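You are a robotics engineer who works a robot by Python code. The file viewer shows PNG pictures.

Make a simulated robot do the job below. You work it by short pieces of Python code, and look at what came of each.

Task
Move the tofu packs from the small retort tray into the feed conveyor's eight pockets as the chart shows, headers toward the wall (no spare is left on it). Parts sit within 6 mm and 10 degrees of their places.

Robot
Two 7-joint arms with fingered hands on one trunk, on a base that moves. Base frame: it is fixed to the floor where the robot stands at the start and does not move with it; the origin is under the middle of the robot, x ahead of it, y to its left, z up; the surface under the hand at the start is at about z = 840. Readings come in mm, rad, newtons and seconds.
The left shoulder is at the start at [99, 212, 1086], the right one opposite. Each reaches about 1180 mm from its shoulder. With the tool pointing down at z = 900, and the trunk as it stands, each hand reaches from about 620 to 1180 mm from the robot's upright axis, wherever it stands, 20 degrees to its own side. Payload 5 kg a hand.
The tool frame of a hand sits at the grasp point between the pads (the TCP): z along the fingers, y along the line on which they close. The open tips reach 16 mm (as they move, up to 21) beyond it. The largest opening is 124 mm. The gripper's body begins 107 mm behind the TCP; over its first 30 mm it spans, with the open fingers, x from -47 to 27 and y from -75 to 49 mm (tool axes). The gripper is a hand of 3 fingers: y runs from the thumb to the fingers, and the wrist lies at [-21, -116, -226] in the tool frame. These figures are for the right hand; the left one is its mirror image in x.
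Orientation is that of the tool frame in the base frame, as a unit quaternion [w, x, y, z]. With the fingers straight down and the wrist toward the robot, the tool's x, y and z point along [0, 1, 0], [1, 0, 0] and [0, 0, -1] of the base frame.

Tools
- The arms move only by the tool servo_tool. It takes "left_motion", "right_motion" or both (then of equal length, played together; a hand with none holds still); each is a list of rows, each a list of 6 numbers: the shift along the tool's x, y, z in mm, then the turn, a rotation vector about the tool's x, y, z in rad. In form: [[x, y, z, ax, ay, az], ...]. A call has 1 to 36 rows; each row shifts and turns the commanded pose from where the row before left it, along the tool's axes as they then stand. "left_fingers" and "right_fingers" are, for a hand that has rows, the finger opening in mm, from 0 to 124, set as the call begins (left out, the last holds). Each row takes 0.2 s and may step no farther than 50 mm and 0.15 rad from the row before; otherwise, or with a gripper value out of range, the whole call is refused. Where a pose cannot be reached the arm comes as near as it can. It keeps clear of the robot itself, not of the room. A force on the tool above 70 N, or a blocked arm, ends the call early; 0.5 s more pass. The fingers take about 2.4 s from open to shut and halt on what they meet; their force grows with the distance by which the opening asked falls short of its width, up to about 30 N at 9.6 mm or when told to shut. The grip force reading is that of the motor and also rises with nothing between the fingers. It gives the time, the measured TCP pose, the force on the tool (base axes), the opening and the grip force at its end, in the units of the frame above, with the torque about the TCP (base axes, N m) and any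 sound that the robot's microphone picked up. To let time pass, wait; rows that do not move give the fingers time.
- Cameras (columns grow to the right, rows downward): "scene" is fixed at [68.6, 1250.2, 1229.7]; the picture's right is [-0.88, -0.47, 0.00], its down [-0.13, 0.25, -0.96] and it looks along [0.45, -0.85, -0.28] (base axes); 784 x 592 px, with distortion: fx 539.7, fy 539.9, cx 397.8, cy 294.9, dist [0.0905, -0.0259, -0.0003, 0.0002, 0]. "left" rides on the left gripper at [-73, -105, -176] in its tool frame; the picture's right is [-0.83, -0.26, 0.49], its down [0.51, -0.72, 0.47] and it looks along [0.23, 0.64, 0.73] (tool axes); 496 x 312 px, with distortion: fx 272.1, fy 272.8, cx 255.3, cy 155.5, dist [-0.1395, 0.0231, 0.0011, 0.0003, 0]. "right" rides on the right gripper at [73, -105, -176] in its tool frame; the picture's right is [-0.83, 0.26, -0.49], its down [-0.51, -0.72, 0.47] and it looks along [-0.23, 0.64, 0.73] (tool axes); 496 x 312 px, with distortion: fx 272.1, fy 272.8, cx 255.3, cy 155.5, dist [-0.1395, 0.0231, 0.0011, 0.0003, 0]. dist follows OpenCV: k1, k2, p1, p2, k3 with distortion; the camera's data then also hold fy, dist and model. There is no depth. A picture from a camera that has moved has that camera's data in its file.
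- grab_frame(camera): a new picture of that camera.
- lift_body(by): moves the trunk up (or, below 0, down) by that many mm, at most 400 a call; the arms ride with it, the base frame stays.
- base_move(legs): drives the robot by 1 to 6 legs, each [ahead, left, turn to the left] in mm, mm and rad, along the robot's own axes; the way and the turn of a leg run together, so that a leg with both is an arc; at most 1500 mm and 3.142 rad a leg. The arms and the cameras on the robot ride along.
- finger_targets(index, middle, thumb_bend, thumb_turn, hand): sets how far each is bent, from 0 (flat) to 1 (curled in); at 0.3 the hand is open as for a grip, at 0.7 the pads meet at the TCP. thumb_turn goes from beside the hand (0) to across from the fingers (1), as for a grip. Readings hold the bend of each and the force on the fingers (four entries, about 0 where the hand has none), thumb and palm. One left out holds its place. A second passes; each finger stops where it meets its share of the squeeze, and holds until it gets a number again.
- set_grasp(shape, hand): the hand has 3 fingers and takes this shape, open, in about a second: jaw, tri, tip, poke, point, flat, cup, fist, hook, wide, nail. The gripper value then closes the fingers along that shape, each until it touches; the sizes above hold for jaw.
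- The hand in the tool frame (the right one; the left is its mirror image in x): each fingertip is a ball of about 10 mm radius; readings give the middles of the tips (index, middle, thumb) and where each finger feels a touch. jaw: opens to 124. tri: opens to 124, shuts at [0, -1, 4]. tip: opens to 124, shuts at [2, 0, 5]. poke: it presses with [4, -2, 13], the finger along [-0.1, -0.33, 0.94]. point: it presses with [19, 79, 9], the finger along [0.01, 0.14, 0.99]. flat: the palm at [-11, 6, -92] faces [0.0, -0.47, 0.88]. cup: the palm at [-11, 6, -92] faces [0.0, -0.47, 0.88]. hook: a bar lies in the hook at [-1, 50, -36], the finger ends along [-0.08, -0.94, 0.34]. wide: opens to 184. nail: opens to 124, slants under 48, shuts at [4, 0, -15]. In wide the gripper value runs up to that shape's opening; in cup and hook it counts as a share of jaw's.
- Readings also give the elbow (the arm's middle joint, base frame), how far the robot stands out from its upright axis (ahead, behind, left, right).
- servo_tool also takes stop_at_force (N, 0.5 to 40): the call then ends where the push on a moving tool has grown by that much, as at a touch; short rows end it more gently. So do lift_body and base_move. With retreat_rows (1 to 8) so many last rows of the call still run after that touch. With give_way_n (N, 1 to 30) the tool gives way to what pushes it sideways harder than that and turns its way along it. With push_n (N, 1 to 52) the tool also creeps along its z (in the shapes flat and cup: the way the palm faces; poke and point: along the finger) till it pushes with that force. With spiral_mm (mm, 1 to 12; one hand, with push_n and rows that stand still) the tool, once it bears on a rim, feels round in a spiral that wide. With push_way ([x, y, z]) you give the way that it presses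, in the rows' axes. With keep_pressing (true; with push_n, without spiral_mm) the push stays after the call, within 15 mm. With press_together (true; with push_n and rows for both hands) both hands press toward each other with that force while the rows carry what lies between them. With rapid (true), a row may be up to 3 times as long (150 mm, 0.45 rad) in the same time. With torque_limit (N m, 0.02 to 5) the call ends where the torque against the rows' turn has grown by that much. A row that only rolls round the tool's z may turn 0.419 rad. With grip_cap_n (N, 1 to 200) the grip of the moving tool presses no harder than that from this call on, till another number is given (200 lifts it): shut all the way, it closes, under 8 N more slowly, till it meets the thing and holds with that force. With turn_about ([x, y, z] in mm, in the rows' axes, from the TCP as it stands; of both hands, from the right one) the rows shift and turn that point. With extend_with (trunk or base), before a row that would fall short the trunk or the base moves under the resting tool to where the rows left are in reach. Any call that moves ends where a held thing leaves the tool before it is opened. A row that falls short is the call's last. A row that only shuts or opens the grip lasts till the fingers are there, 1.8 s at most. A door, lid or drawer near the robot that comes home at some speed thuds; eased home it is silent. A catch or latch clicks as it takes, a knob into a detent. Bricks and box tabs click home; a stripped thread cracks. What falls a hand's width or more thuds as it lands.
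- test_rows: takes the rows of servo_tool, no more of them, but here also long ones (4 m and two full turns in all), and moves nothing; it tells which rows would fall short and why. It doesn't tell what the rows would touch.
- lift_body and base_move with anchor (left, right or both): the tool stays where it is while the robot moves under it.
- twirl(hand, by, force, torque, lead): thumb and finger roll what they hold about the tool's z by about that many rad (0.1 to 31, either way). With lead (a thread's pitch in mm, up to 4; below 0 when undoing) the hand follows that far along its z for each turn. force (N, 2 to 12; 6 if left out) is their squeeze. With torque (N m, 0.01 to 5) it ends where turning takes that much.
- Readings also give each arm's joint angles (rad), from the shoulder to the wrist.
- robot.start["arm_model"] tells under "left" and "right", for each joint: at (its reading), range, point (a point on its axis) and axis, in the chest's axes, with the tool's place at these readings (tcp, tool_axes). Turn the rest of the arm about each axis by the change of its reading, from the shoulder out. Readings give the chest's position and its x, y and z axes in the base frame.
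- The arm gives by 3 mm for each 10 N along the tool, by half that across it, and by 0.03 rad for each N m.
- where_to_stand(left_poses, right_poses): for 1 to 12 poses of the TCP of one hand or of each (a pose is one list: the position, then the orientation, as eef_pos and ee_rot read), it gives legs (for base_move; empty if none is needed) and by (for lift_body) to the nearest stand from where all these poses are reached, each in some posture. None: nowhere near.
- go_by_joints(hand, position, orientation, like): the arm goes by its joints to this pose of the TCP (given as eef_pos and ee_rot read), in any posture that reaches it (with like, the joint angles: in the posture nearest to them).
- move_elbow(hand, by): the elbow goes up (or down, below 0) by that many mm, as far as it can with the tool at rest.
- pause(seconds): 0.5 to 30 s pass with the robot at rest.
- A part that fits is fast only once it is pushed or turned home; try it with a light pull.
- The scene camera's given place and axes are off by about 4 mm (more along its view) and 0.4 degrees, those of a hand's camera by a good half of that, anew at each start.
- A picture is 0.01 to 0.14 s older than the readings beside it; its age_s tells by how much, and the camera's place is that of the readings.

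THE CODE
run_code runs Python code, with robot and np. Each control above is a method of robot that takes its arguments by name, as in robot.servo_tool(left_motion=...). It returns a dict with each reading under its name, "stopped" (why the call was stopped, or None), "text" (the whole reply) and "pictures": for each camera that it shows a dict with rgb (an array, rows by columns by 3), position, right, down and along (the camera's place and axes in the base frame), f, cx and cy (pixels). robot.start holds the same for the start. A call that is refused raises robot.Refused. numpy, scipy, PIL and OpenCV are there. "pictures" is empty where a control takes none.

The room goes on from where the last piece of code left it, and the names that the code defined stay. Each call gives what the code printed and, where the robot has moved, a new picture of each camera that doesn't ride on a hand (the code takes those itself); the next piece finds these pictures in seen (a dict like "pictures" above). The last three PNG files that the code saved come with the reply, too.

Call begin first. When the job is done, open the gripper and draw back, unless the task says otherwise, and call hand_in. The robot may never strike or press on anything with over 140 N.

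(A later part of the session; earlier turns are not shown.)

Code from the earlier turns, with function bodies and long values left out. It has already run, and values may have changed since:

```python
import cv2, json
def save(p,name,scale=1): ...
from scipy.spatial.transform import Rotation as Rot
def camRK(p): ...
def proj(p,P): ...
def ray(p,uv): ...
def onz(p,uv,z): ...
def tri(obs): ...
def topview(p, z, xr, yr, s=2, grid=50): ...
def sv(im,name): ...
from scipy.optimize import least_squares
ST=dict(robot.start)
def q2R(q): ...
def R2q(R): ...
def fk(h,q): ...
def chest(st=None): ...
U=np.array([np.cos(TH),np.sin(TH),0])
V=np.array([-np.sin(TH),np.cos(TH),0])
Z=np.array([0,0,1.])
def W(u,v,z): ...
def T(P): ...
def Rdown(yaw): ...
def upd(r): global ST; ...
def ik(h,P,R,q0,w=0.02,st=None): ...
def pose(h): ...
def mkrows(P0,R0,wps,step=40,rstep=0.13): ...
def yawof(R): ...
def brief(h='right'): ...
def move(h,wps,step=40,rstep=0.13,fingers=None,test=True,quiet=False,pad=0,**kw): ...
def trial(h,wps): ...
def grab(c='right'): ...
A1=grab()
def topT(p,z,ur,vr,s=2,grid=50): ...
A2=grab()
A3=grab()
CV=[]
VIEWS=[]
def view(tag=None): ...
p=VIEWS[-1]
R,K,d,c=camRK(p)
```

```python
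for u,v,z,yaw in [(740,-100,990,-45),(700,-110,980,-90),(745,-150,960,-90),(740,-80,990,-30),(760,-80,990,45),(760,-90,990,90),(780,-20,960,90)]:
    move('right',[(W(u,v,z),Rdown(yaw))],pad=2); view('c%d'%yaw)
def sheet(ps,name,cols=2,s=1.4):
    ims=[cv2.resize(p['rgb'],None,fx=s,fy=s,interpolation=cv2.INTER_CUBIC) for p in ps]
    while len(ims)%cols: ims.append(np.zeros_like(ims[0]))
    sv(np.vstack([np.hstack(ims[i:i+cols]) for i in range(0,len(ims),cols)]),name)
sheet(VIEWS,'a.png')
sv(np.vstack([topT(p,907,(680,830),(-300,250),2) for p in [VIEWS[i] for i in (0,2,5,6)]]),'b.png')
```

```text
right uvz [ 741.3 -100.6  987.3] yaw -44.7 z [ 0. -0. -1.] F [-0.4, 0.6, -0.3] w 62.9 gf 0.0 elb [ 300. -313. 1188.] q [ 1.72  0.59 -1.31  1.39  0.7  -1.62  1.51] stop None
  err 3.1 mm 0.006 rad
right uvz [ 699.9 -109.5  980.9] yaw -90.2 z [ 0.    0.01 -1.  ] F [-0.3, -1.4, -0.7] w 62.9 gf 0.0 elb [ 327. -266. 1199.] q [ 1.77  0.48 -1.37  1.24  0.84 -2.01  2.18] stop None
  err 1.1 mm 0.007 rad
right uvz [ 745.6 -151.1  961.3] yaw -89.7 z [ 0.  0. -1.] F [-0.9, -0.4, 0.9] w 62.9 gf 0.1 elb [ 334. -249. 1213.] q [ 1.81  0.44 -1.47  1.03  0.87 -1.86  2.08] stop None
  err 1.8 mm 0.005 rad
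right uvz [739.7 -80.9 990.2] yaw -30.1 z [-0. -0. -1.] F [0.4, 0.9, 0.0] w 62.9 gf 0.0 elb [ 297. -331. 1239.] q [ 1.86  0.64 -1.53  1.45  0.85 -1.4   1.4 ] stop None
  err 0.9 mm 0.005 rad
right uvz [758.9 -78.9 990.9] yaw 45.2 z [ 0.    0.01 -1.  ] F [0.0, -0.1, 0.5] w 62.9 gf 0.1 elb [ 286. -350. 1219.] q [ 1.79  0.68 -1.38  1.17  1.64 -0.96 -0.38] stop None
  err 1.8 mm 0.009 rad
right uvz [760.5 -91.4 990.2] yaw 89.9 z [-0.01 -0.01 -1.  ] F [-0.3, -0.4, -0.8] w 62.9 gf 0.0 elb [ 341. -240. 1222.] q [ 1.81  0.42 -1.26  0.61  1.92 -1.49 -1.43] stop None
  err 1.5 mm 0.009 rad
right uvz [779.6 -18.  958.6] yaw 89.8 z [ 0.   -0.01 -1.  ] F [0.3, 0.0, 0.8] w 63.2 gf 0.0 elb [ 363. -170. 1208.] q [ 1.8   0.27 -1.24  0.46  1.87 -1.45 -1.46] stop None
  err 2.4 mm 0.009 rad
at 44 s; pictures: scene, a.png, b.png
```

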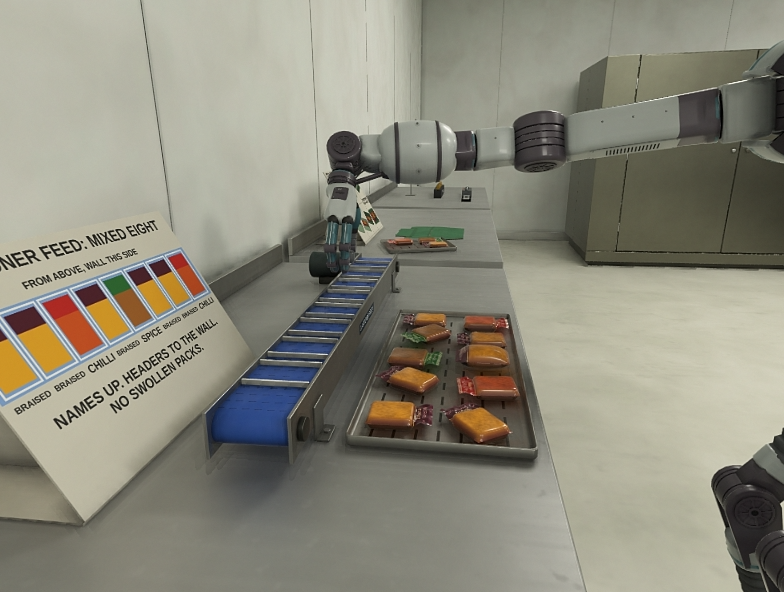

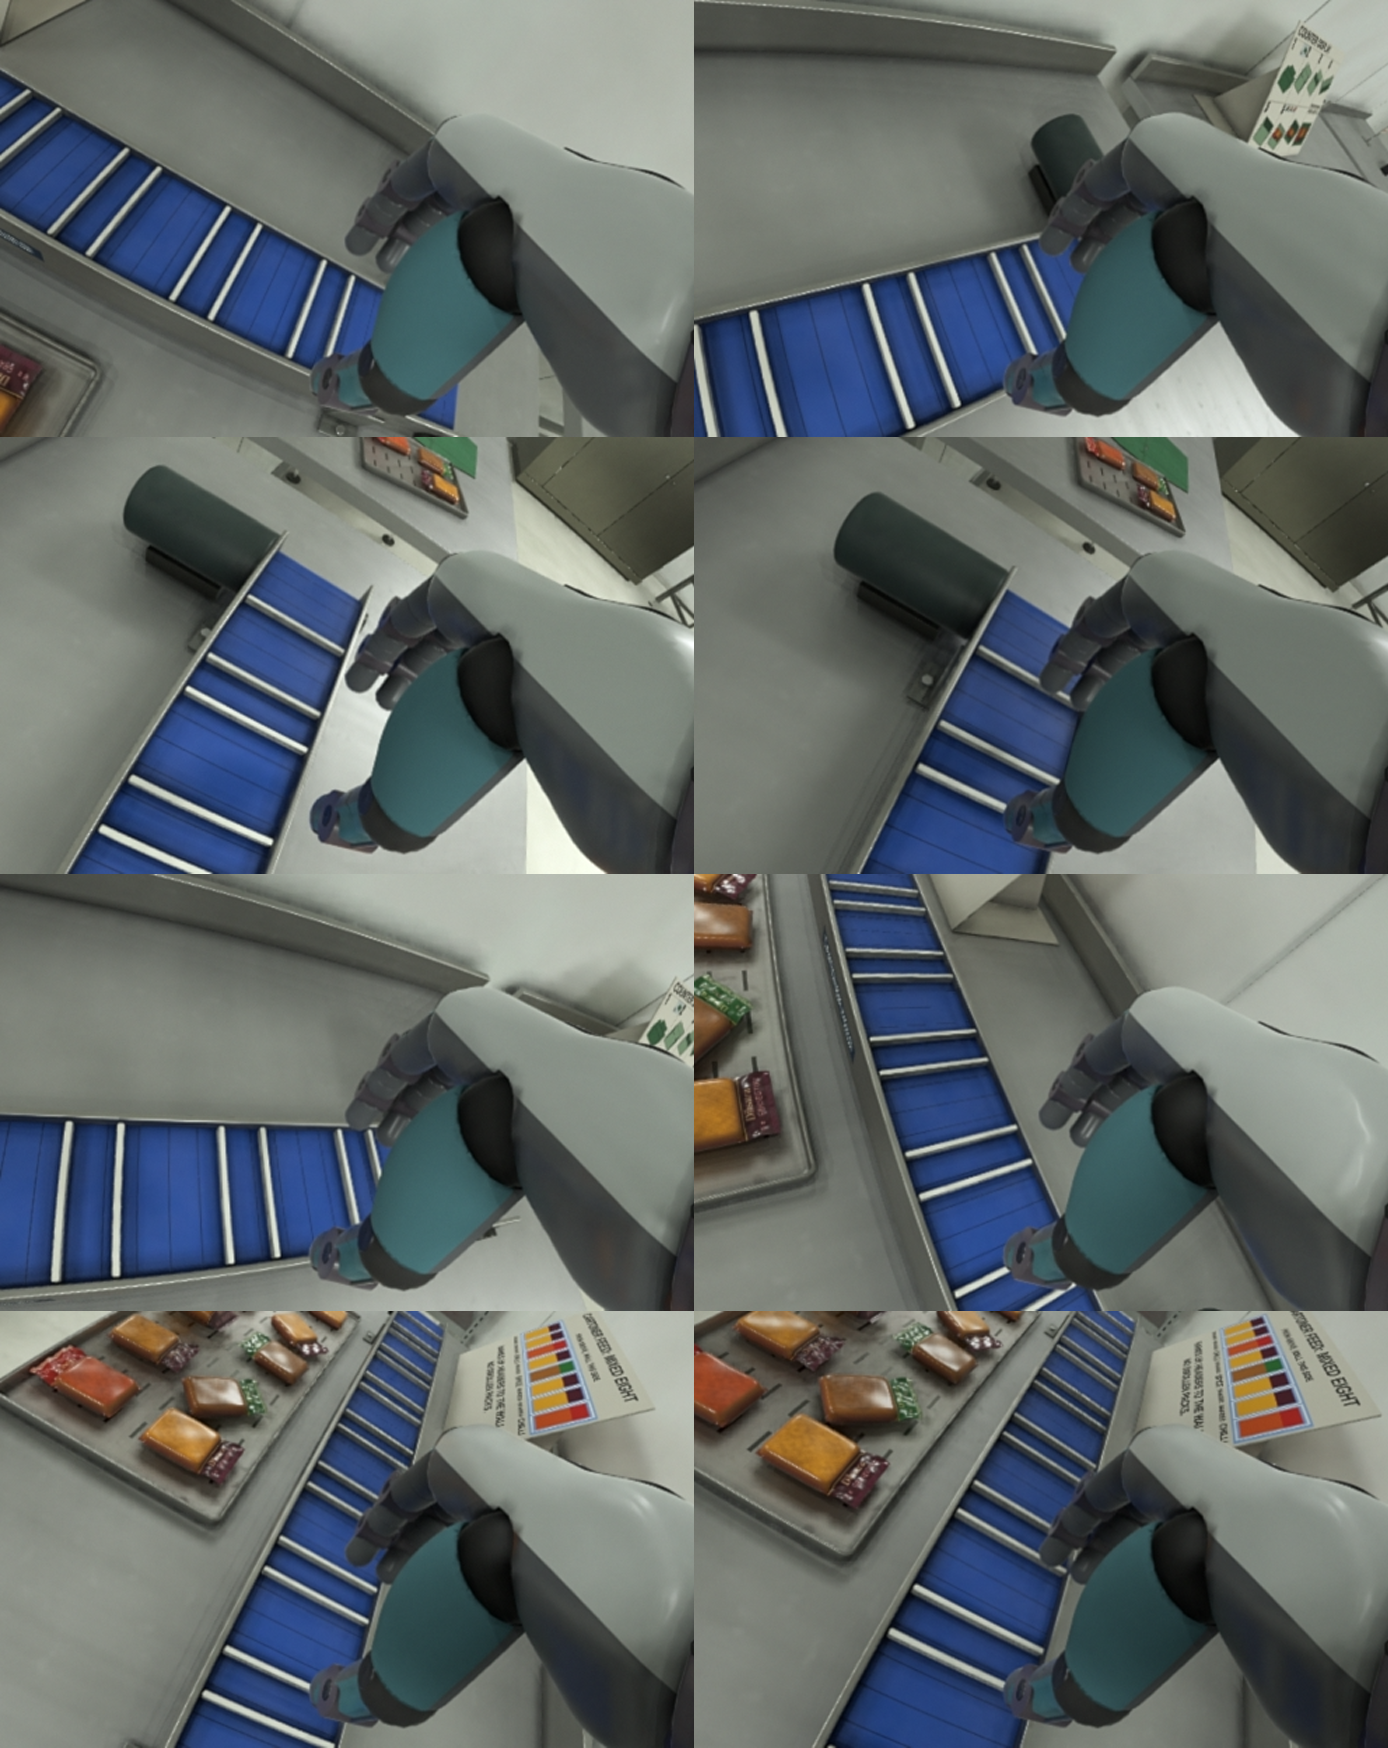

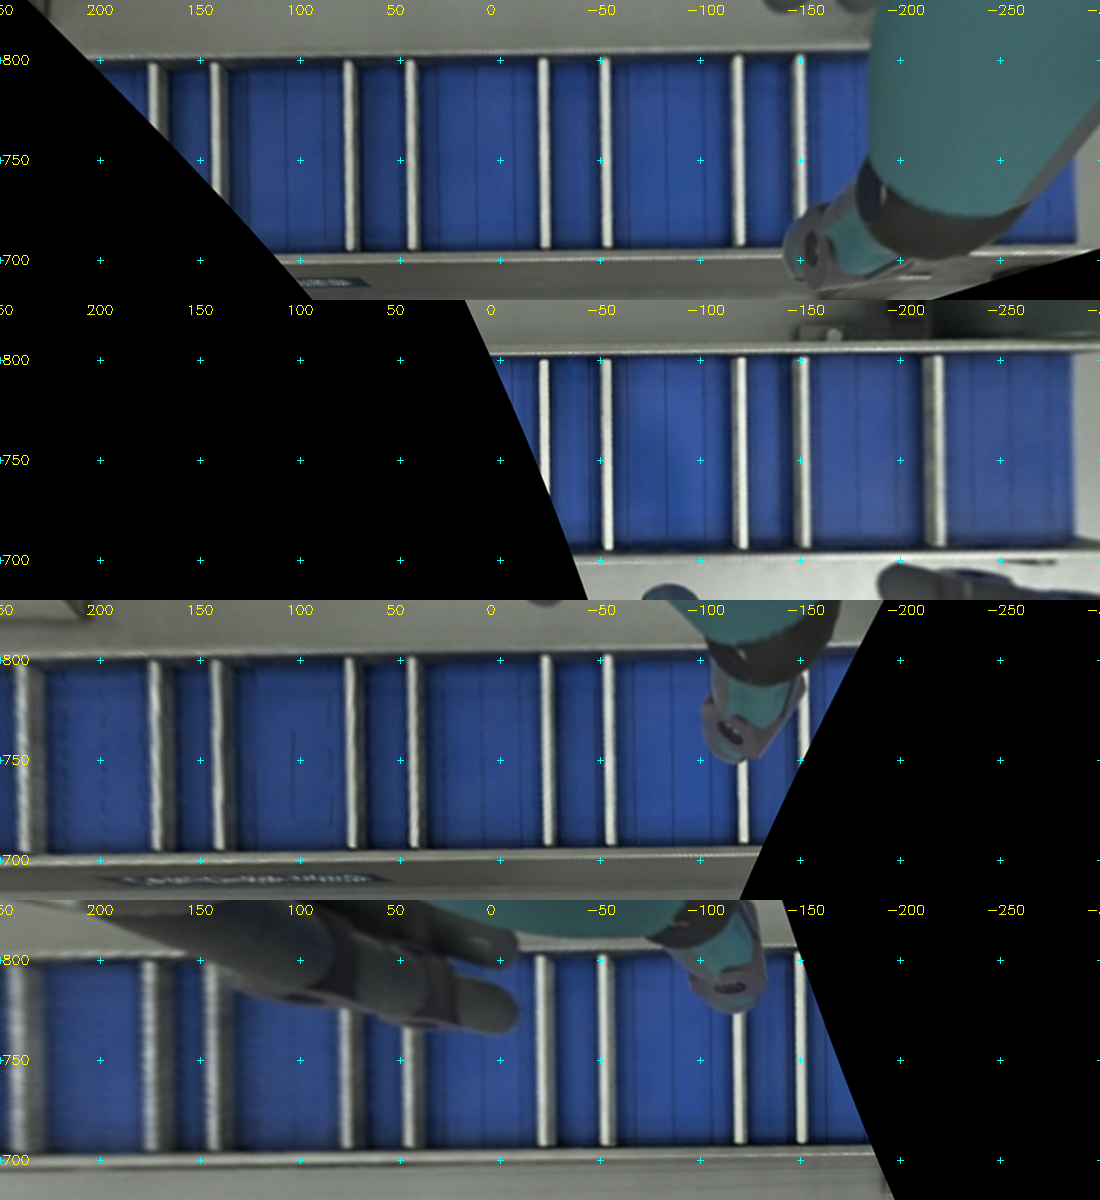

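```python
from scipy.ndimage import map_coordinates, gaussian_filter1d
def samp(p,P):
    uv=proj(p,P); 
    ok=(uv[...,0]>1)&(uv[...,0]<p['rgb'].shape[1]-2)&(uv[...,1]>1)&(uv[...,1]<p['rgb'].shape[0]-2)
    out=np.stack([map_coordinates(p['rgb'][...,i].astype(float),[uv[...,1],uv[...,0]],order=1) for i in range(3)],-1)
    return out,ok
def Wg(u,v,z): return np.asarray(u)[...,None]*U+np.asarray(v)[...,None]*V+z*Z
CLV=[520-96*(k//2)-66*(k%2) for k in range(16)]
def cleat_obs(p,z=907):
    obs=[]; c=T(p['position'])
    for k,v0 in enumerate(CLV):
        if abs(v0-c[1])/(c[2]-z)>0.7: continue
        uc=754-0.011*v0
        for e,sg in enumerate((-1,1)):
            us=uc+sg*np.arange(30,40,0.5); vs=v0+np.arange(-14,14,0.25)
            UU,VV=np.meshgrid(us,vs,indexing='ij'); im,ok=samp(p,Wg(UU,VV,z))
            if not ok.all(): continue
            pr=im.mean(0); r=pr[:,0]
            if not((pr[:6,2]>pr[:6,0]*1.8).all() and (pr[-6:,2]>pr[-6:,0]*1.8).all()) or r.max()<130: continue
            w=np.clip(r-0.7*r.max(),0,None); vc=(w*vs).sum()/w.sum()
            us=uc+sg*np.arange(36,54,0.2); UU,VV=np.meshgrid(us,vc+np.array([-.7,0,.7]),indexing='ij'); im,ok=samp(p,Wg(UU,VV,z))
            if not ok.all(): continue
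            r=im[...,0].mean(1); top=r[:15].mean(); i=np.argmax(r<0.68*top)
            if i==0: continue
            ue=us[i]
            if abs(abs(ue-uc)-47)>3.5: continue
            obs.append((k,e,proj(p,W(ue,vc,z)),(ue,vc)))
    return obs
CAM_t=np.array([72.29,-105.26,-176.]); CAM_R=np.array([[-0.8316, 0.2645, -0.4884], [-0.5068, -0.7211, 0.4725], [-0.2272, 0.6404, 0.7337]])
def corr(p,x):
    R,K,d,c=camRK(p); Rt=R.T@np.linalg.inv(CAM_R.T)  # tool rotation
    q=dict(p); q['position']=c+Rt@x[:3]; R2=Rot.from_rotvec(x[3:6]).as_matrix()@R
    q['right'],q['down'],q['along']=R2; return q
ALL=VIEWS+CV+[A1,A2,A3]
OB=[cleat_obs(p) for p in ALL]; print([len(o) for o in OB])
def cpt(x,k,e):
    u0,v0,th,z,pitch,sp,hl=x
    a=(2*e-1)*hl; b=(3.5-k//2)*pitch+(0.5-k%2)*sp
    return W(u0+a*np.cos(th)-b*np.sin(th),v0+a*np.sin(th)+b*np.cos(th),z)
def res(x):
    out=[]
    for p,ob in zip(ALL,OB):
        if not ob: continue
        q=corr(p,x[7:13]); P=np.array([cpt(x[:7],k,e) for k,e,_,_ in ob])
        out.append((proj(q,P)-np.array([o[2] for o in ob])).ravel())
    return np.r_[np.concatenate(out),x[7:10]/2.5*0.7,x[10:13]/0.004*0.7]
s=least_squares(res,np.r_[752,151,0.011,907,96,66,47,np.zeros(6)],loss='soft_l1',x_scale=np.r_[1,1,.01,1,1,1,1,1,1,1,.005,.005,.005])
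np.set_printoptions(precision=4); print(s.x, np.sqrt(np.mean(s.fun**2))); np.set_printoptions(precision=2)
XC=s.x[7:13]; CP=s.x[:7]
for p,ob in zip(ALL,OB):
    if ob:
        q=corr(p,XC); d=np.array([T(onz(q,o[2],CP[3])[0]-cpt(CP,o[0],o[1])) for o in ob]); print(p.get('tag'),len(ob),d.mean(0)[:2],d.std(0)[:2])
```

```text
[12, 6, 7, 2, 9, 8, 6, 3, 10, 11, 12, 9, 4, 4, 1]
[751.5997 151.3628   0.0105 914.6671  95.0486  64.7912  46.0001   0.3482  -0.6891   0.7858  -0.0077  -0.0062  -0.0028] 0.7204012168393605
c0 12 [-0.93  1.21] [0.17 0.17]
c-45 6 [-0.81  0.33] [0.3  0.37]
c-90 7 [-0.02 -0.57] [0.16 0.51]
c-90 2 [-0.09  0.45] [0.07 0.04]
c-30 9 [ 0.54 -0.11] [0.32 0.42]
c45 8 [-0.33 -0.19] [0.14 0.3 ]
c90 6 [-0.38 -0.03] [0.09 0.34]
c90 3 [1.63 0.76] [0.12 0.1 ]
None 10 [0.57 0.44] [0.3  0.31]
None 11 [-0.52 -0.96] [0.19 0.15]
None 12 [ 0.64 -0.75] [0.26 0.22]
None 9 [0.93 0.34] [0.18 0.2 ]
None 4 [-0.96  0.07] [2.49 0.14]
None 4 [-4.02  0.38] [1.06 0.14]
None 1 [-3.26 -1.  ] [0. 0.]
at 44 s; pictures: none, as the robot has not moved
```

```python
def pocket(i):  # i=1..8
    return np.mean([cpt(CP,k,e) for k in (2*i-2,2*i-1) for e in (0,1)],0)
for i in range(1,9): print(i,T(pocket(i)))
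pc=T(pocket(6)); YC=np.degrees(CP[2])
move('right',[(W(pc[0],pc[1],945),Rdown(90+YC))],fingers=45,pad=3)
move('right',[(W(pc[0],pc[1],940),Rdown(90+YC))],pad=2)
r=move('right',[(W(pc[0],pc[1],912),Rdown(90+YC))],step=2,stop_at_force=2)
print(r['text'])
t1=view('touch'); save(t1,'a.png',2.5)
```

```text
1 [748.12 484.01 914.67]
2 [749.11 388.97 914.67]
3 [750.11 293.93 914.67]
4 [751.1  198.88 914.67]
5 [752.1  103.84 914.67]
6 [753.09   8.8  914.67]
7 [754.09 -86.25 914.67]
8 [ 755.08 -181.29  914.67]
right uvz [752.8   8.3 946.8] yaw 90.5 z [ 0.    0.01 -1.  ] F [0.5, 0.0, 0.0] w 44.4 gf 0.1 elb [ 345. -219. 1196.] q [ 1.77  0.37 -1.31  0.72  1.93 -1.36 -1.33] stop None
  err 1.9 mm 0.007 rad
right uvz [754.1   8.5 938.4] yaw 90.5 z [ 0.    0.01 -1.  ] F [-0.5, 0.2, 0.1] w 44.9 gf 0.0 elb [ 346. -212. 1190.] q [ 1.76  0.36 -1.3   0.7   1.93 -1.36 -1.34] stop None
  err 1.9 mm 0.007 rad
STOPPED stopped in row 4 (right hand): the force on the tool changed by as much as was asked; the commanded pose now lies on the row's line, as far along as the tool got
right uvz [753.    7.3 934.3] yaw 91.1 z [ 0. -0. -1.] F [-0.1, 0.3, 2.2] w 43.9 gf 0.1 elb [ 348. -212. 1189.] q [ 1.76  0.35 -1.3   0.69  1.92 -1.36 -1.36] stop stopped in row 4 (right hand): the force on the tool changed by as much as was asked; the commanded pose now lies on the row's line, as far along as the tool got
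  err 22.4 mm 0.009 rad
clock: 47.5
left_eef_pos: [16.0, 890.5, 1344.1]
left_ee_rot: [0.001, 0.574, 0.819, 0.0]
left_wrist_force: [0.4, -0.3, -0.2]
left_torque: [-0.02, 0.0, -0.01]
left_grip_width: 123.4
left_gripper_force: 0.0
left_shape: jaw
left_bend: [0.3, 0.3, 0.3, 0.97]
left_finger forces: [0.0, 0.1, 0.0, 0.0, 0.1, 0.0]
left_fingertips: [[-9.1, 70.5, 3.6], [15.5, 71.8, 4.5], [-0.4, -71.4, 1.6]]
left_joint angles: [0.663, 1.367, 0.682, 1.709, 1.415, -1.873, 0.009]
left_elbow: [-334.0, 748.3, 1216.7]
right_eef_pos: [705.1, 264.4, 934.3]
right_ee_rot: [0.001, -0.183, 0.983, 0.0]
right_wrist_force: [-0.1, 0.3, 2.2]
right_torque: [0.03, 0.07, -0.01]
right_grip_width: 43.9
right_gripper_force: 0.1
right_shape: jaw
right_bend: [0.55, 0.56, 0.56, 1.0]
right_finger forces: [1.7, 0.0, 0.1, 0.0, 0.0, 0.0]
right_fingertips: [[8.5, 32.0, 4.9], [-15.8, 32.4, 3.5], [0.2, -34.1, 4.1]]
right_touch: [[13.3, 34.6, 17.2], -, -]
right_joint angles: [1.759, 0.354, -1.304, 0.693, 1.922, -1.361, -1.358]
right_elbow: [399.5, -79.7, 1189.4]
right joints allow a turn about the tool's z of: [3.491, -0.175]
trunk travel left (down, up): [-470.0, 93.0]
robot x, y, heading: [-205.0, 70.8, 0.346]
stands out: [993.0, 260.0, 791.0, 429.0]
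chest position: [-161.3, 86.2, 1287.2]
chest axes: [[0.8622, 0.313, -0.3982], [-0.3412, 0.94, 0.0], [0.3744, 0.1359, 0.9173]]
stopped in row 4 (right hand): the force on the tool changed by as much as was asked; the commanded pose now lies on the row's line, as far along as the tool got
at 48 s; pictures: scene, a.png
```

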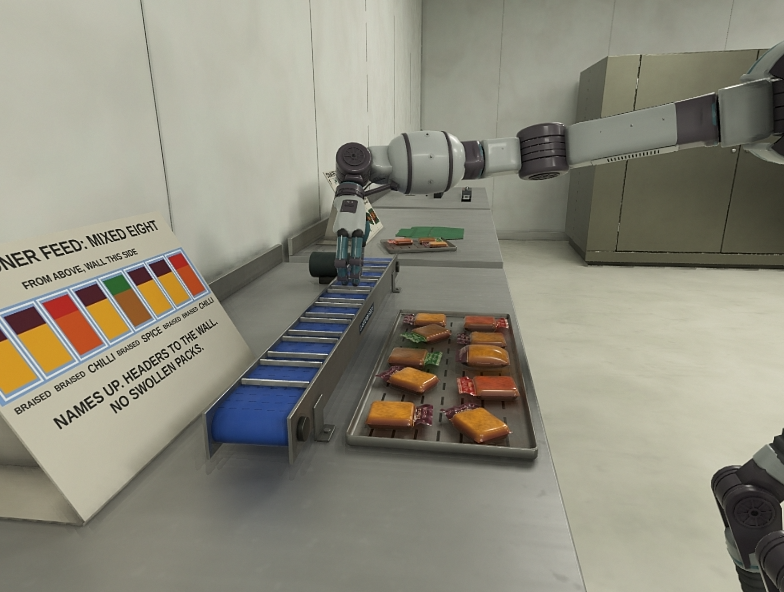

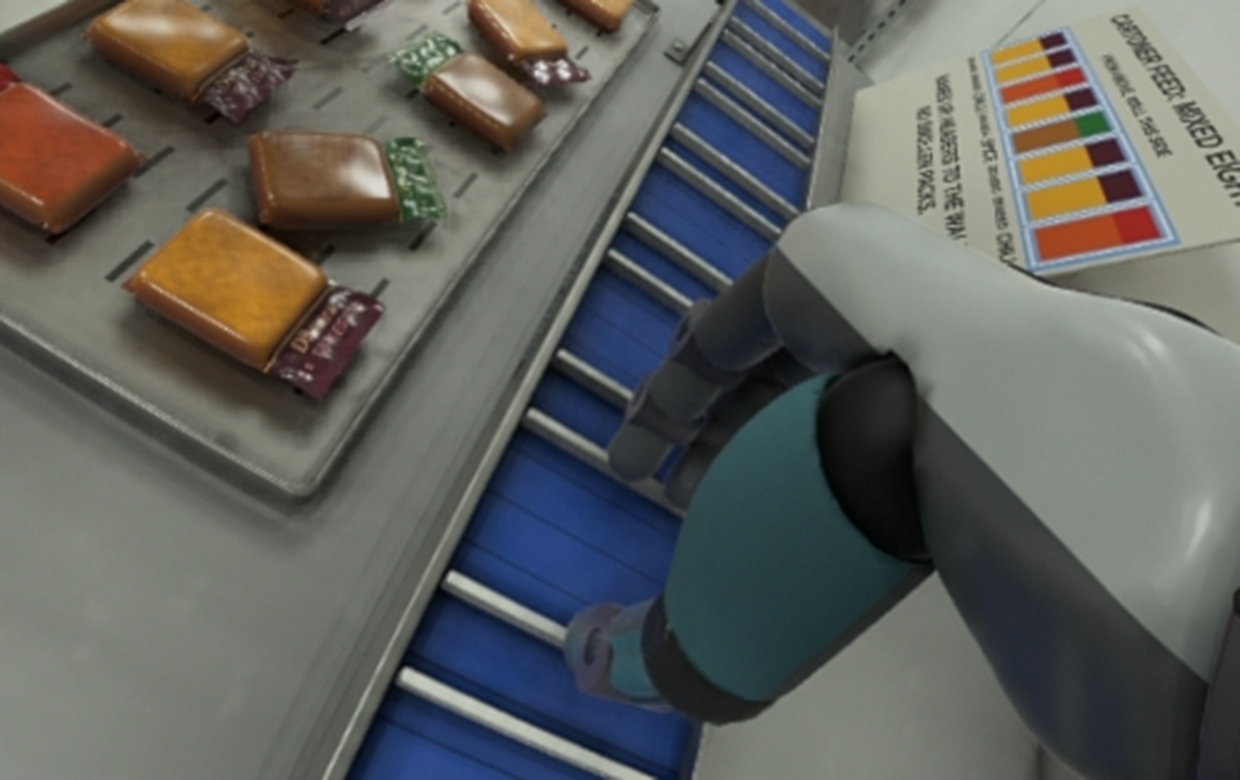

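```python
def fing(h='right'): print('  ff',ST[h+'_finger forces'],'tips',ST[h+'_fingertips'],'touch',[l for l in ST['text'].split('\n') if l.startswith(h+'_touch') or 'sound' in l or 'heard' in l])
move('right',[(W(pc[0],pc[1],945),Rdown(90+YC))],pad=1,quiet=True)
move('right',[(W(pc[0],pc[1],940),Rdown(90+YC))],fingers=15,pad=4)
r=move('right',[(W(pc[0],pc[1],912),Rdown(90+YC))],step=2,stop_at_force=2.5);fing()
move('right',[(W(pc[0],pc[1],945),Rdown(90+YC))],pad=1,quiet=True)
move('right',[(W(pc[0],pc[1],942),Rdown(90+YC))],fingers=48,pad=4)
r=move('right',[(W(pc[0],pc[1],920),Rdown(90+YC))],step=1.5,stop_at_force=4);fing()
move('right',[(W(pc[0],pc[1],975),Rdown(90+YC))],pad=1,quiet=True)
```

```text
right uvz [752.5  11.2 938.9] yaw 90.5 z [-0.01  0.01 -1.  ] F [0.3, -0.1, -0.5] w 15.7 gf 0.1 elb [ 348. -213. 1188.] q [ 1.76  0.35 -1.29  0.7   1.92 -1.37 -1.34] stop None
  err 2.7 mm 0.007 rad
STOPPED stopped in row 10 (right hand): the force on the tool changed by as much as was asked; the commanded pose now lies on the row's line, as far along as the tool got
right uvz [753.3   8.5 926.5] yaw 90.5 z [-0.01 -0.   -1.  ] F [-0.1, -0.8, -0.2] w 16.1 gf 0.1 elb [ 344. -208. 1181.] q [ 1.75  0.35 -1.29  0.69  1.91 -1.36 -1.35] stop stopped in row 10 (right hand): the force on the tool changed by as much as was asked; the commanded pose now lies on the row's line, as far along as the tool got
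  err 14.5 mm 0.007 rad
  ff [0.0, 0.1, 0.1, 0.1, 0.1, 0.1] tips [[7.0, 17.5, 5.7], [-14.6, 16.4, 5.4], [-0.4, -18.6, 3.3]] touch []
right uvz [752.7  10.1 942.8] yaw 90.6 z [-0.    0.01 -1.  ] F [1.3, -0.8, -0.9] w 48.1 gf 0.0 elb [ 347. -212. 1187.] q [ 1.76  0.36 -1.27  0.71  1.9  -1.37 -1.34] stop None
  err 1.5 mm 0.008 rad
STOPPED stopped in row 10 (right hand): the force on the tool changed by as much as was asked; the commanded pose now lies on the row's line, as far along as the tool got
right uvz [752.1   9.4 933.1] yaw 90.6 z [-0.    0.01 -1.  ] F [0.2, 0.2, 2.0] w 48.5 gf 0.0 elb [ 345. -209. 1183.] q [ 1.74  0.35 -1.27  0.7   1.9  -1.37 -1.34] stop stopped in row 10 (right hand): the force on the tool changed by as much as was asked; the commanded pose now lies on the row's line, as far along as the tool got
  err 13.2 mm 0.006 rad
  ff [0.1, 1.9, 0.0, 0.0, 0.1, 0.0] tips [[7.5, 32.8, 4.4], [-15.6, 33.9, 4.9], [-0.1, -34.5, 2.7]] touch ['right_touch: [-, [-11.3, 31.5, 16.0], -]']
at 57 s; pictures: scene
```

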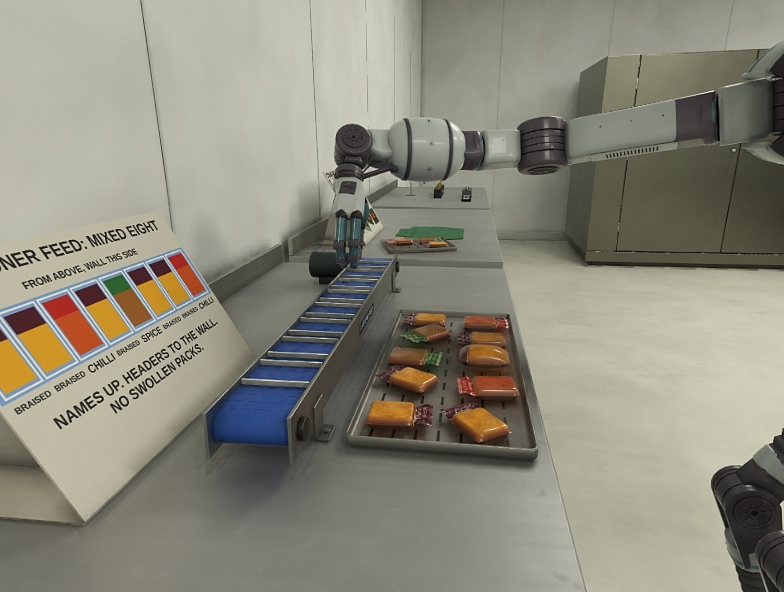

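```python
TV=[]
for u,v,z,yaw in [(640,40,965,90),(540,40,950,90),(560,180,960,90),(640,200,960,90),(600,320,980,60),(600,120,960,10),(560,0,960,-30),(500,150,960,-45)]:
    move('right',[(W(u,v,z),Rdown(yaw))],pad=2,fingers=66 if not TV else None,quiet=True); TV.append(view('t%d'%yaw))
brief()
sheet(TV,'a.png')
```

```text
right uvz [499.5 148.6 960.4] yaw -44.7 z [ 0.  0. -1.] F [0.4, 0.4, 1.0] w 64.0 gf 0.1 elb [ 348. -223. 1230.] q [ 1.88  0.38 -1.66  1.91  0.95 -1.91  2.25] stop None
at 70 s; pictures: scene, a.png
```

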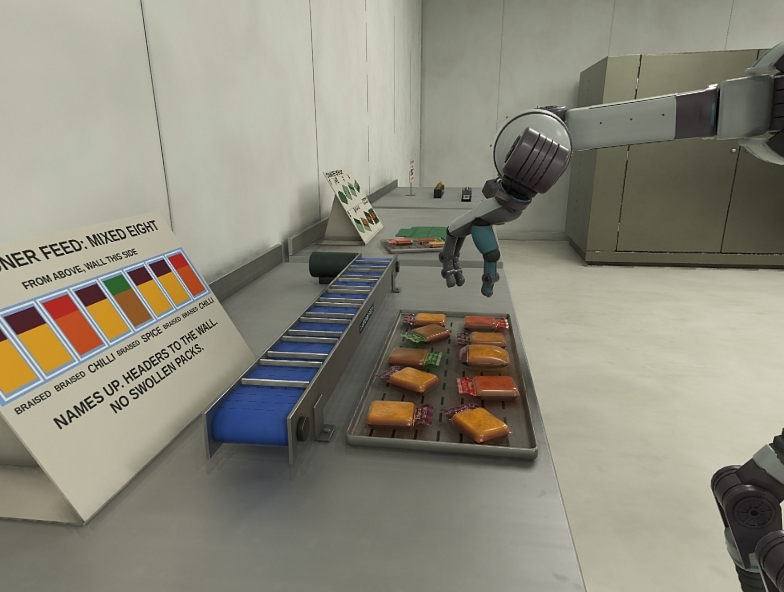

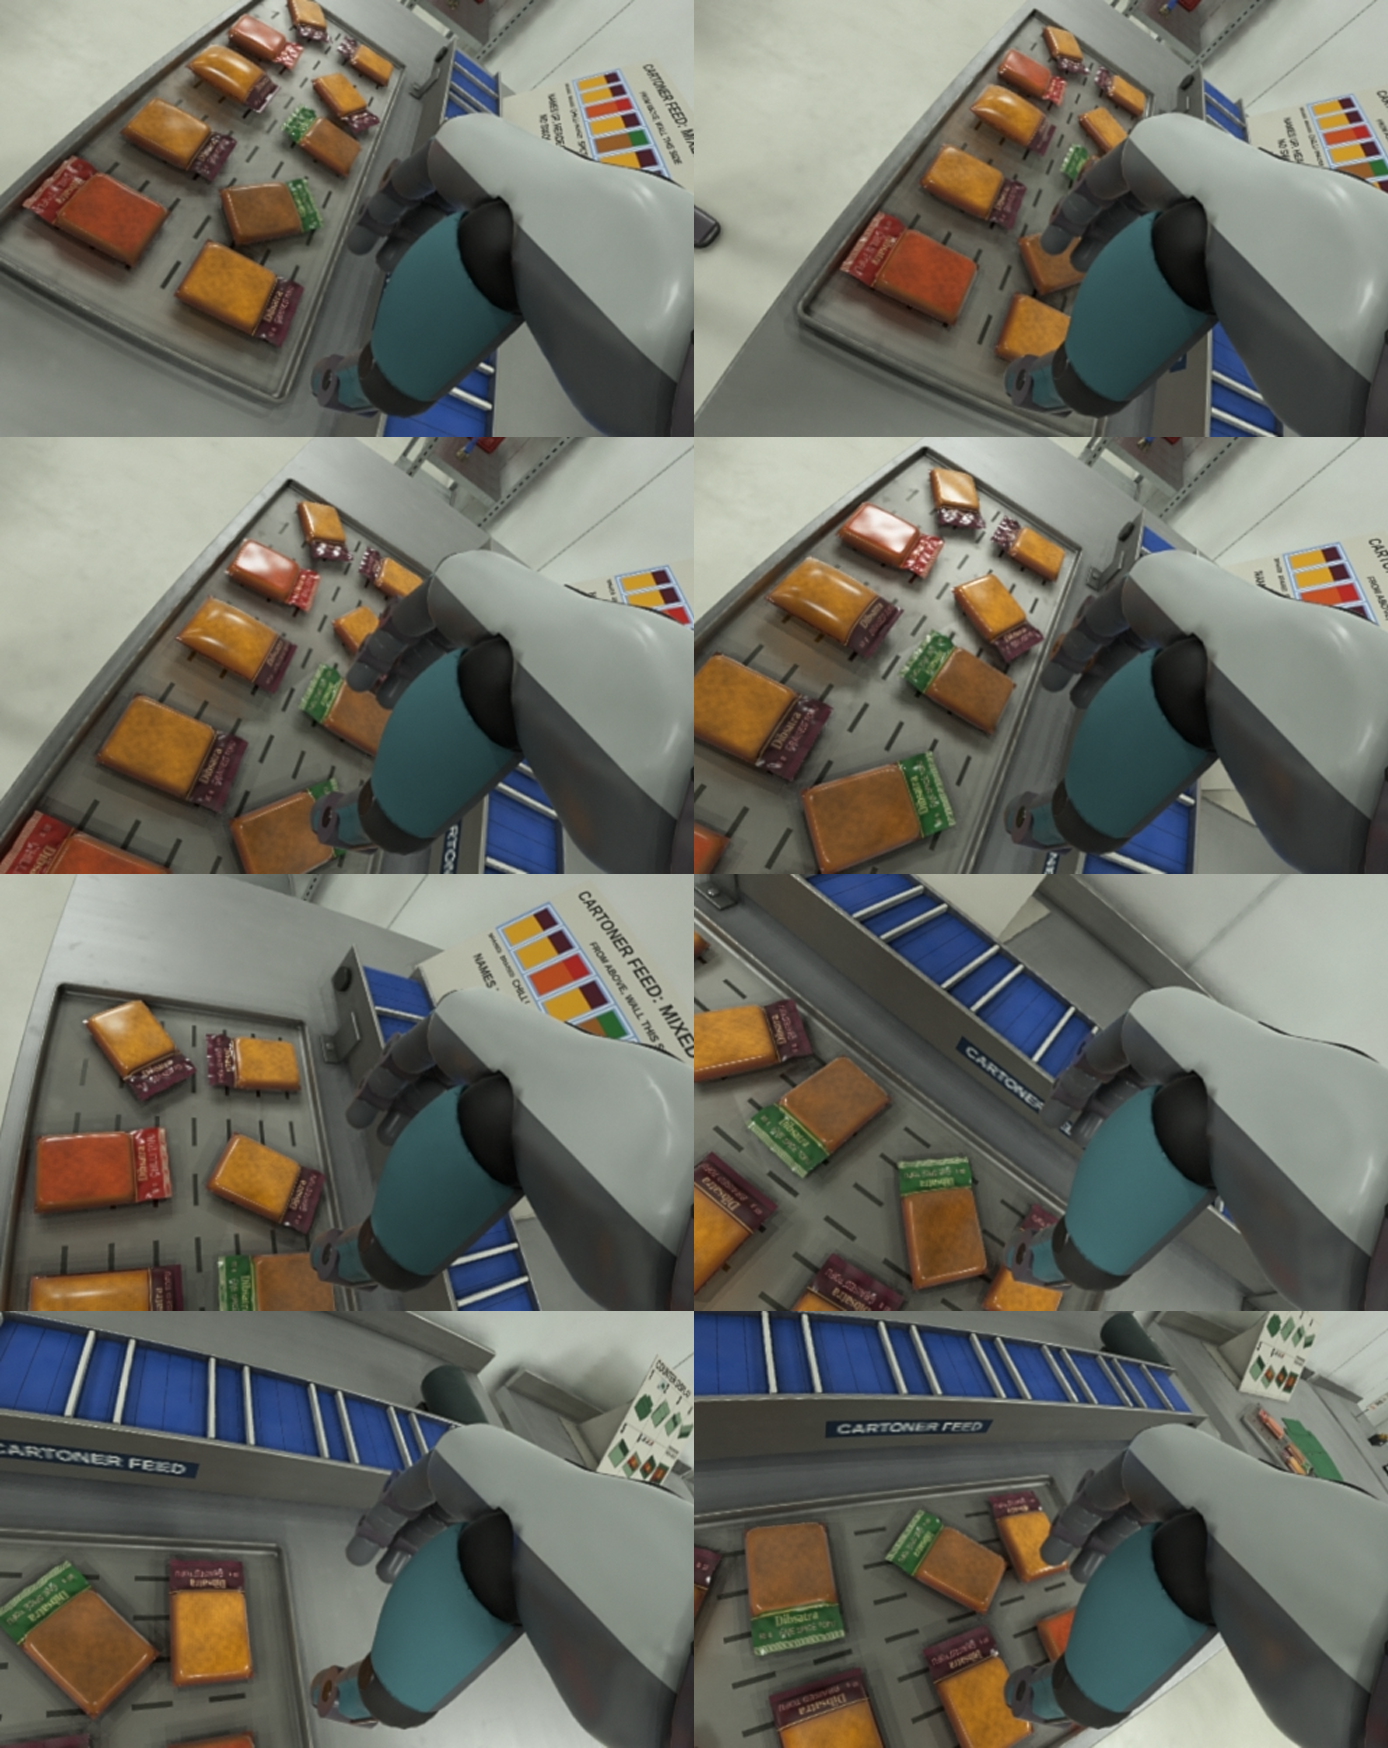

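```python
from scipy import ndimage as ndi
def slots(p,z=843,x=None):
    q=corr(p,XC if x is None else x); s=2; ur=(400,650); vr=(0,530)
    im=topT(q,z,ur,vr,s,grid=0).astype(float); g=im.mean(2)
    bg=ndi.grey_closing(g,size=(17,1))
    sat=im.max(2)-im.min(2)
    d=(bg-g)/(bg+1)
    lab,n=ndi.label(d>0.28); out=[]
    for i,sl in enumerate(ndi.find_objects(lab)):
        h=(sl[0].stop-sl[0].start)/s; w=(sl[1].stop-sl[1].start)/s
        if not(1.5<h<6 and 21<w<28): continue
        r0,r1,c0,c1=sl[0].start-8,sl[0].stop+8,sl[1].start-8,sl[1].stop+8
        if r0<0 or c0<0: continue
        if sat[r0:r1,c0:c1].max()>28 or g[r0:r1,c0:c1].min()<3: continue
        ww=np.where(ndi.binary_dilation(lab==i+1,iterations=2),np.clip(d-0.1,0,None),0)
        r,c=ndi.center_of_mass(ww); uu=ur[1]-r/s; vv=vr[1]-c/s
        out.append((uu,vv,proj(q,W(uu,vv,z)),w))
    return out
TS=TV+[A1,A2,A3,VIEWS[6],VIEWS[7],t1]
SL=[slots(p) for p in TS]
for p,sl in zip(TS,SL): print(p.get('tag'),[(round(a,1),round(b,1)) for a,b,_,w in sl])
```

```text
t90 [(np.float64(623.6), np.float64(201.7)), (np.float64(535.2), np.float64(50.1)), (np.float64(534.8), np.float64(99.5)), (np.float64(533.7), np.float64(200.8)), (np.float64(532.7), np.float64(301.0)), (np.float64(533.1), np.float64(250.8)), (np.float64(531.7), np.float64(403.2)), (np.float64(532.2), np.float64(352.6)), (np.float64(530.9), np.float64(505.4)), (np.float64(531.0), np.float64(454.6))]
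t90 [(np.float64(563.0), np.float64(456.8)), (np.float64(535.7), np.float64(50.5)), (np.float64(535.3), np.float64(100.8)), (np.float64(534.4), np.float64(201.6)), (np.float64(533.5), np.float64(303.8)), (np.float64(533.8), np.float64(252.1)), (np.float64(532.6), np.float64(405.2)), (np.float64(533.1), np.float64(354.2)), (np.float64(531.9), np.float64(509.7)), (np.float64(441.3), np.float64(454.9))]
t90 [(np.float64(565.5), np.float64(201.5)), (np.float64(535.4), np.float64(201.2)), (np.float64(535.0), np.float64(251.3)), (np.float64(534.2), np.float64(352.2)), (np.float64(534.6), np.float64(301.7)), (np.float64(533.8), np.float64(403.1)), (np.float64(532.9), np.float64(504.8)), (np.float64(533.0), np.float64(453.4))]
t90 [(np.float64(625.1), np.float64(200.8)), (np.float64(565.5), np.float64(200.4)), (np.float64(535.6), np.float64(200.2)), (np.float64(535.2), np.float64(249.7)), (np.float64(534.8), np.float64(299.7)), (np.float64(534.3), np.float64(349.9)), (np.float64(533.8), np.float64(400.3)), (np.float64(532.9), np.float64(501.5)), (np.float64(533.0), np.float64(452.1))]
t60 [(np.float64(622.1), np.float64(400.6)), (np.float64(533.0), np.float64(299.8)), (np.float64(532.6), np.float64(349.6)), (np.float64(532.3), np.float64(399.3)), (np.float64(531.4), np.float64(499.6))]
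t10 [(np.float64(625.1), np.float64(100.8)), (np.float64(624.1), np.float64(200.6)), (np.float64(622.0), np.float64(399.1)), (np.float64(564.2), np.float64(200.0)), (np.float64(534.3), np.float64(199.6)), (np.float64(533.9), np.float64(248.7)), (np.float64(533.3), np.float64(298.7))]
t-30 [(np.float64(535.4), np.float64(50.6)), (np.float64(534.9), np.float64(100.5))]
t-45 [(np.float64(626.8), np.float64(101.5)), (np.float64(625.3), np.float64(202.2)), (np.float64(565.4), np.float64(201.8)), (np.float64(537.4), np.float64(50.3)), (np.float64(536.8), np.float64(101.0)), (np.float64(534.8), np.float64(250.9)), (np.float64(535.4), np.float64(201.1)), (np.float64(534.2), np.float64(300.2)), (np.float64(505.5), np.float64(201.3))]
None [(np.float64(625.6), np.float64(102.2)), (np.float64(624.5), np.float64(202.3)), (np.float64(622.6), np.float64(400.2)), (np.float64(564.7), np.float64(201.2)), (np.float64(535.7), np.float64(100.9)), (np.float64(534.7), np.float64(200.3)), (np.float64(534.4), np.float64(250.4)), (np.float64(533.8), np.float64(299.9)), (np.float64(533.4), np.float64(348.5))]
None [(np.float64(564.3), np.float64(200.3)), (np.float64(536.1), np.float64(50.8)), (np.float64(535.6), np.float64(100.7)), (np.float64(534.2), np.float64(248.3)), (np.float64(534.5), np.float64(199.3))]
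None [(np.float64(622.6), np.float64(400.8)), (np.float64(535.8), np.float64(49.1)), (np.float64(533.6), np.float64(249.7)), (np.float64(533.1), np.float64(299.8)), (np.float64(532.7), np.float64(349.6)), (np.float64(532.2), np.float64(400.1)), (np.float64(531.4), np.float64(499.5)), (np.float64(441.8), np.float64(448.3))]
c90 [(np.float64(623.7), np.float64(204.2)), (np.float64(502.7), np.float64(250.3)), (np.float64(499.2), np.float64(305.4))]
c90 [(np.float64(626.0), np.float64(204.6)), (np.float64(623.6), np.float64(406.8)), (np.float64(505.4), np.float64(251.6))]
touch [(np.float64(623.4), np.float64(203.3)), (np.float64(621.2), np.float64(408.8)), (np.float64(513.6), np.float64(165.1)), (np.float64(502.1), np.float64(252.7))]
at 70 s; pictures: none, as the robot has not moved
```

```python
DATA=[]
for p,ob in zip(ALL[:12],OB[:12]): DATA.append((p,[('c',k,e,uv) for k,e,uv,_ in ob]))
for p,sl in list(zip(TS,SL))[:11]:
    o=[]
    for a,b,uv,w in sl:
        j=round(b/50); i=round((a-(536.3-0.01*b))/30)
        if abs(a-(536.3-0.01*b)-30*i)<3 and abs(b-50*j)<8 and abs(b-T(p['position'])[1])<380: o.append(('s',i,j,uv))
    if o: DATA.append((p,o))
def spt(y,i,j):
    u0,v0,th,z=y; a=30*i; b=50*(j-5); return W(u0+a*np.cos(th)-b*np.sin(th),v0+a*np.sin(th)+b*np.cos(th),z)
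def res2(x):
    out=[]
    for n,(p,ob) in enumerate(DATA):
        q=corr(p,x[7:13]+x[17+6*n:23+6*n])
        P=np.array([cpt(x[:7],a,b) if t=='c' else spt(x[13:17],a,b) for t,a,b,_ in ob])
        out.append(((proj(q,P)-np.array([o[3] for o in ob]))/0.35).ravel())
    e=x[17:].reshape(-1,6)
    return np.r_[np.concatenate(out),x[7:10]/3,x[10:13]/0.006,(x[3]-916.5)/1.0,(e[:,:3]/0.5).ravel(),(e[:,3:]/0.002).ravel()]
x0=np.r_[CP,XC,534,250,0.01,843,np.zeros(6*len(DATA))]
s=least_squares(res2,x0,x_scale='jac',max_nfev=12)
np.set_printoptions(precision=4); print(s.x[:17], np.sqrt(np.mean(s.fun**2))); print(s.x[17:].reshape(-1,6).std(0))
print(np.sqrt(np.diag(np.linalg.inv(s.jac.T@s.jac)))[:17]); np.set_printoptions(precision=2)
XC=s.x[7:13]; CP=s.x[:7]; ZF=s.x[16]
for i in range(1,9): print(i,T(pocket(i)))
sv(np.vstack([topT(corr(p,XC),ZF+9,(400,660),(-10,260),4) for p in [TV[0]]]),'a.png')
sv(np.vstack([topT(corr(p,XC),ZF+9,(400,660),(270,550),4) for p in [TV[4]]]),'b.png')
```

```text
[751.6035 151.5867   0.0103 916.337   95.0397  64.826   45.756   -0.6878   2.2162  -1.2899  -0.0006   0.0021  -0.0027 534.1642 250.7109   0.0099 842.2147] 0.4415646373874152
[0.2868 0.2305 0.2366 0.0012 0.0013 0.0005]
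[0.3577 0.371  0.0012 0.9496 0.1356 0.119  0.0811 0.4008 0.3997 1.0434 0.0013 0.0014 0.0012 0.3346 0.2851 0.0015 1.0801]
1 [748.16 484.21 916.34]
2 [749.15 389.17 916.34]
3 [750.13 294.14 916.34]
4 [751.11 199.1  916.34]
5 [752.1  104.07 916.34]
6 [753.08   9.03 916.34]
7 [754.06 -86.   916.34]
8 [ 755.04 -181.03  916.34]
at 70 s; pictures: a.png, b.png
```

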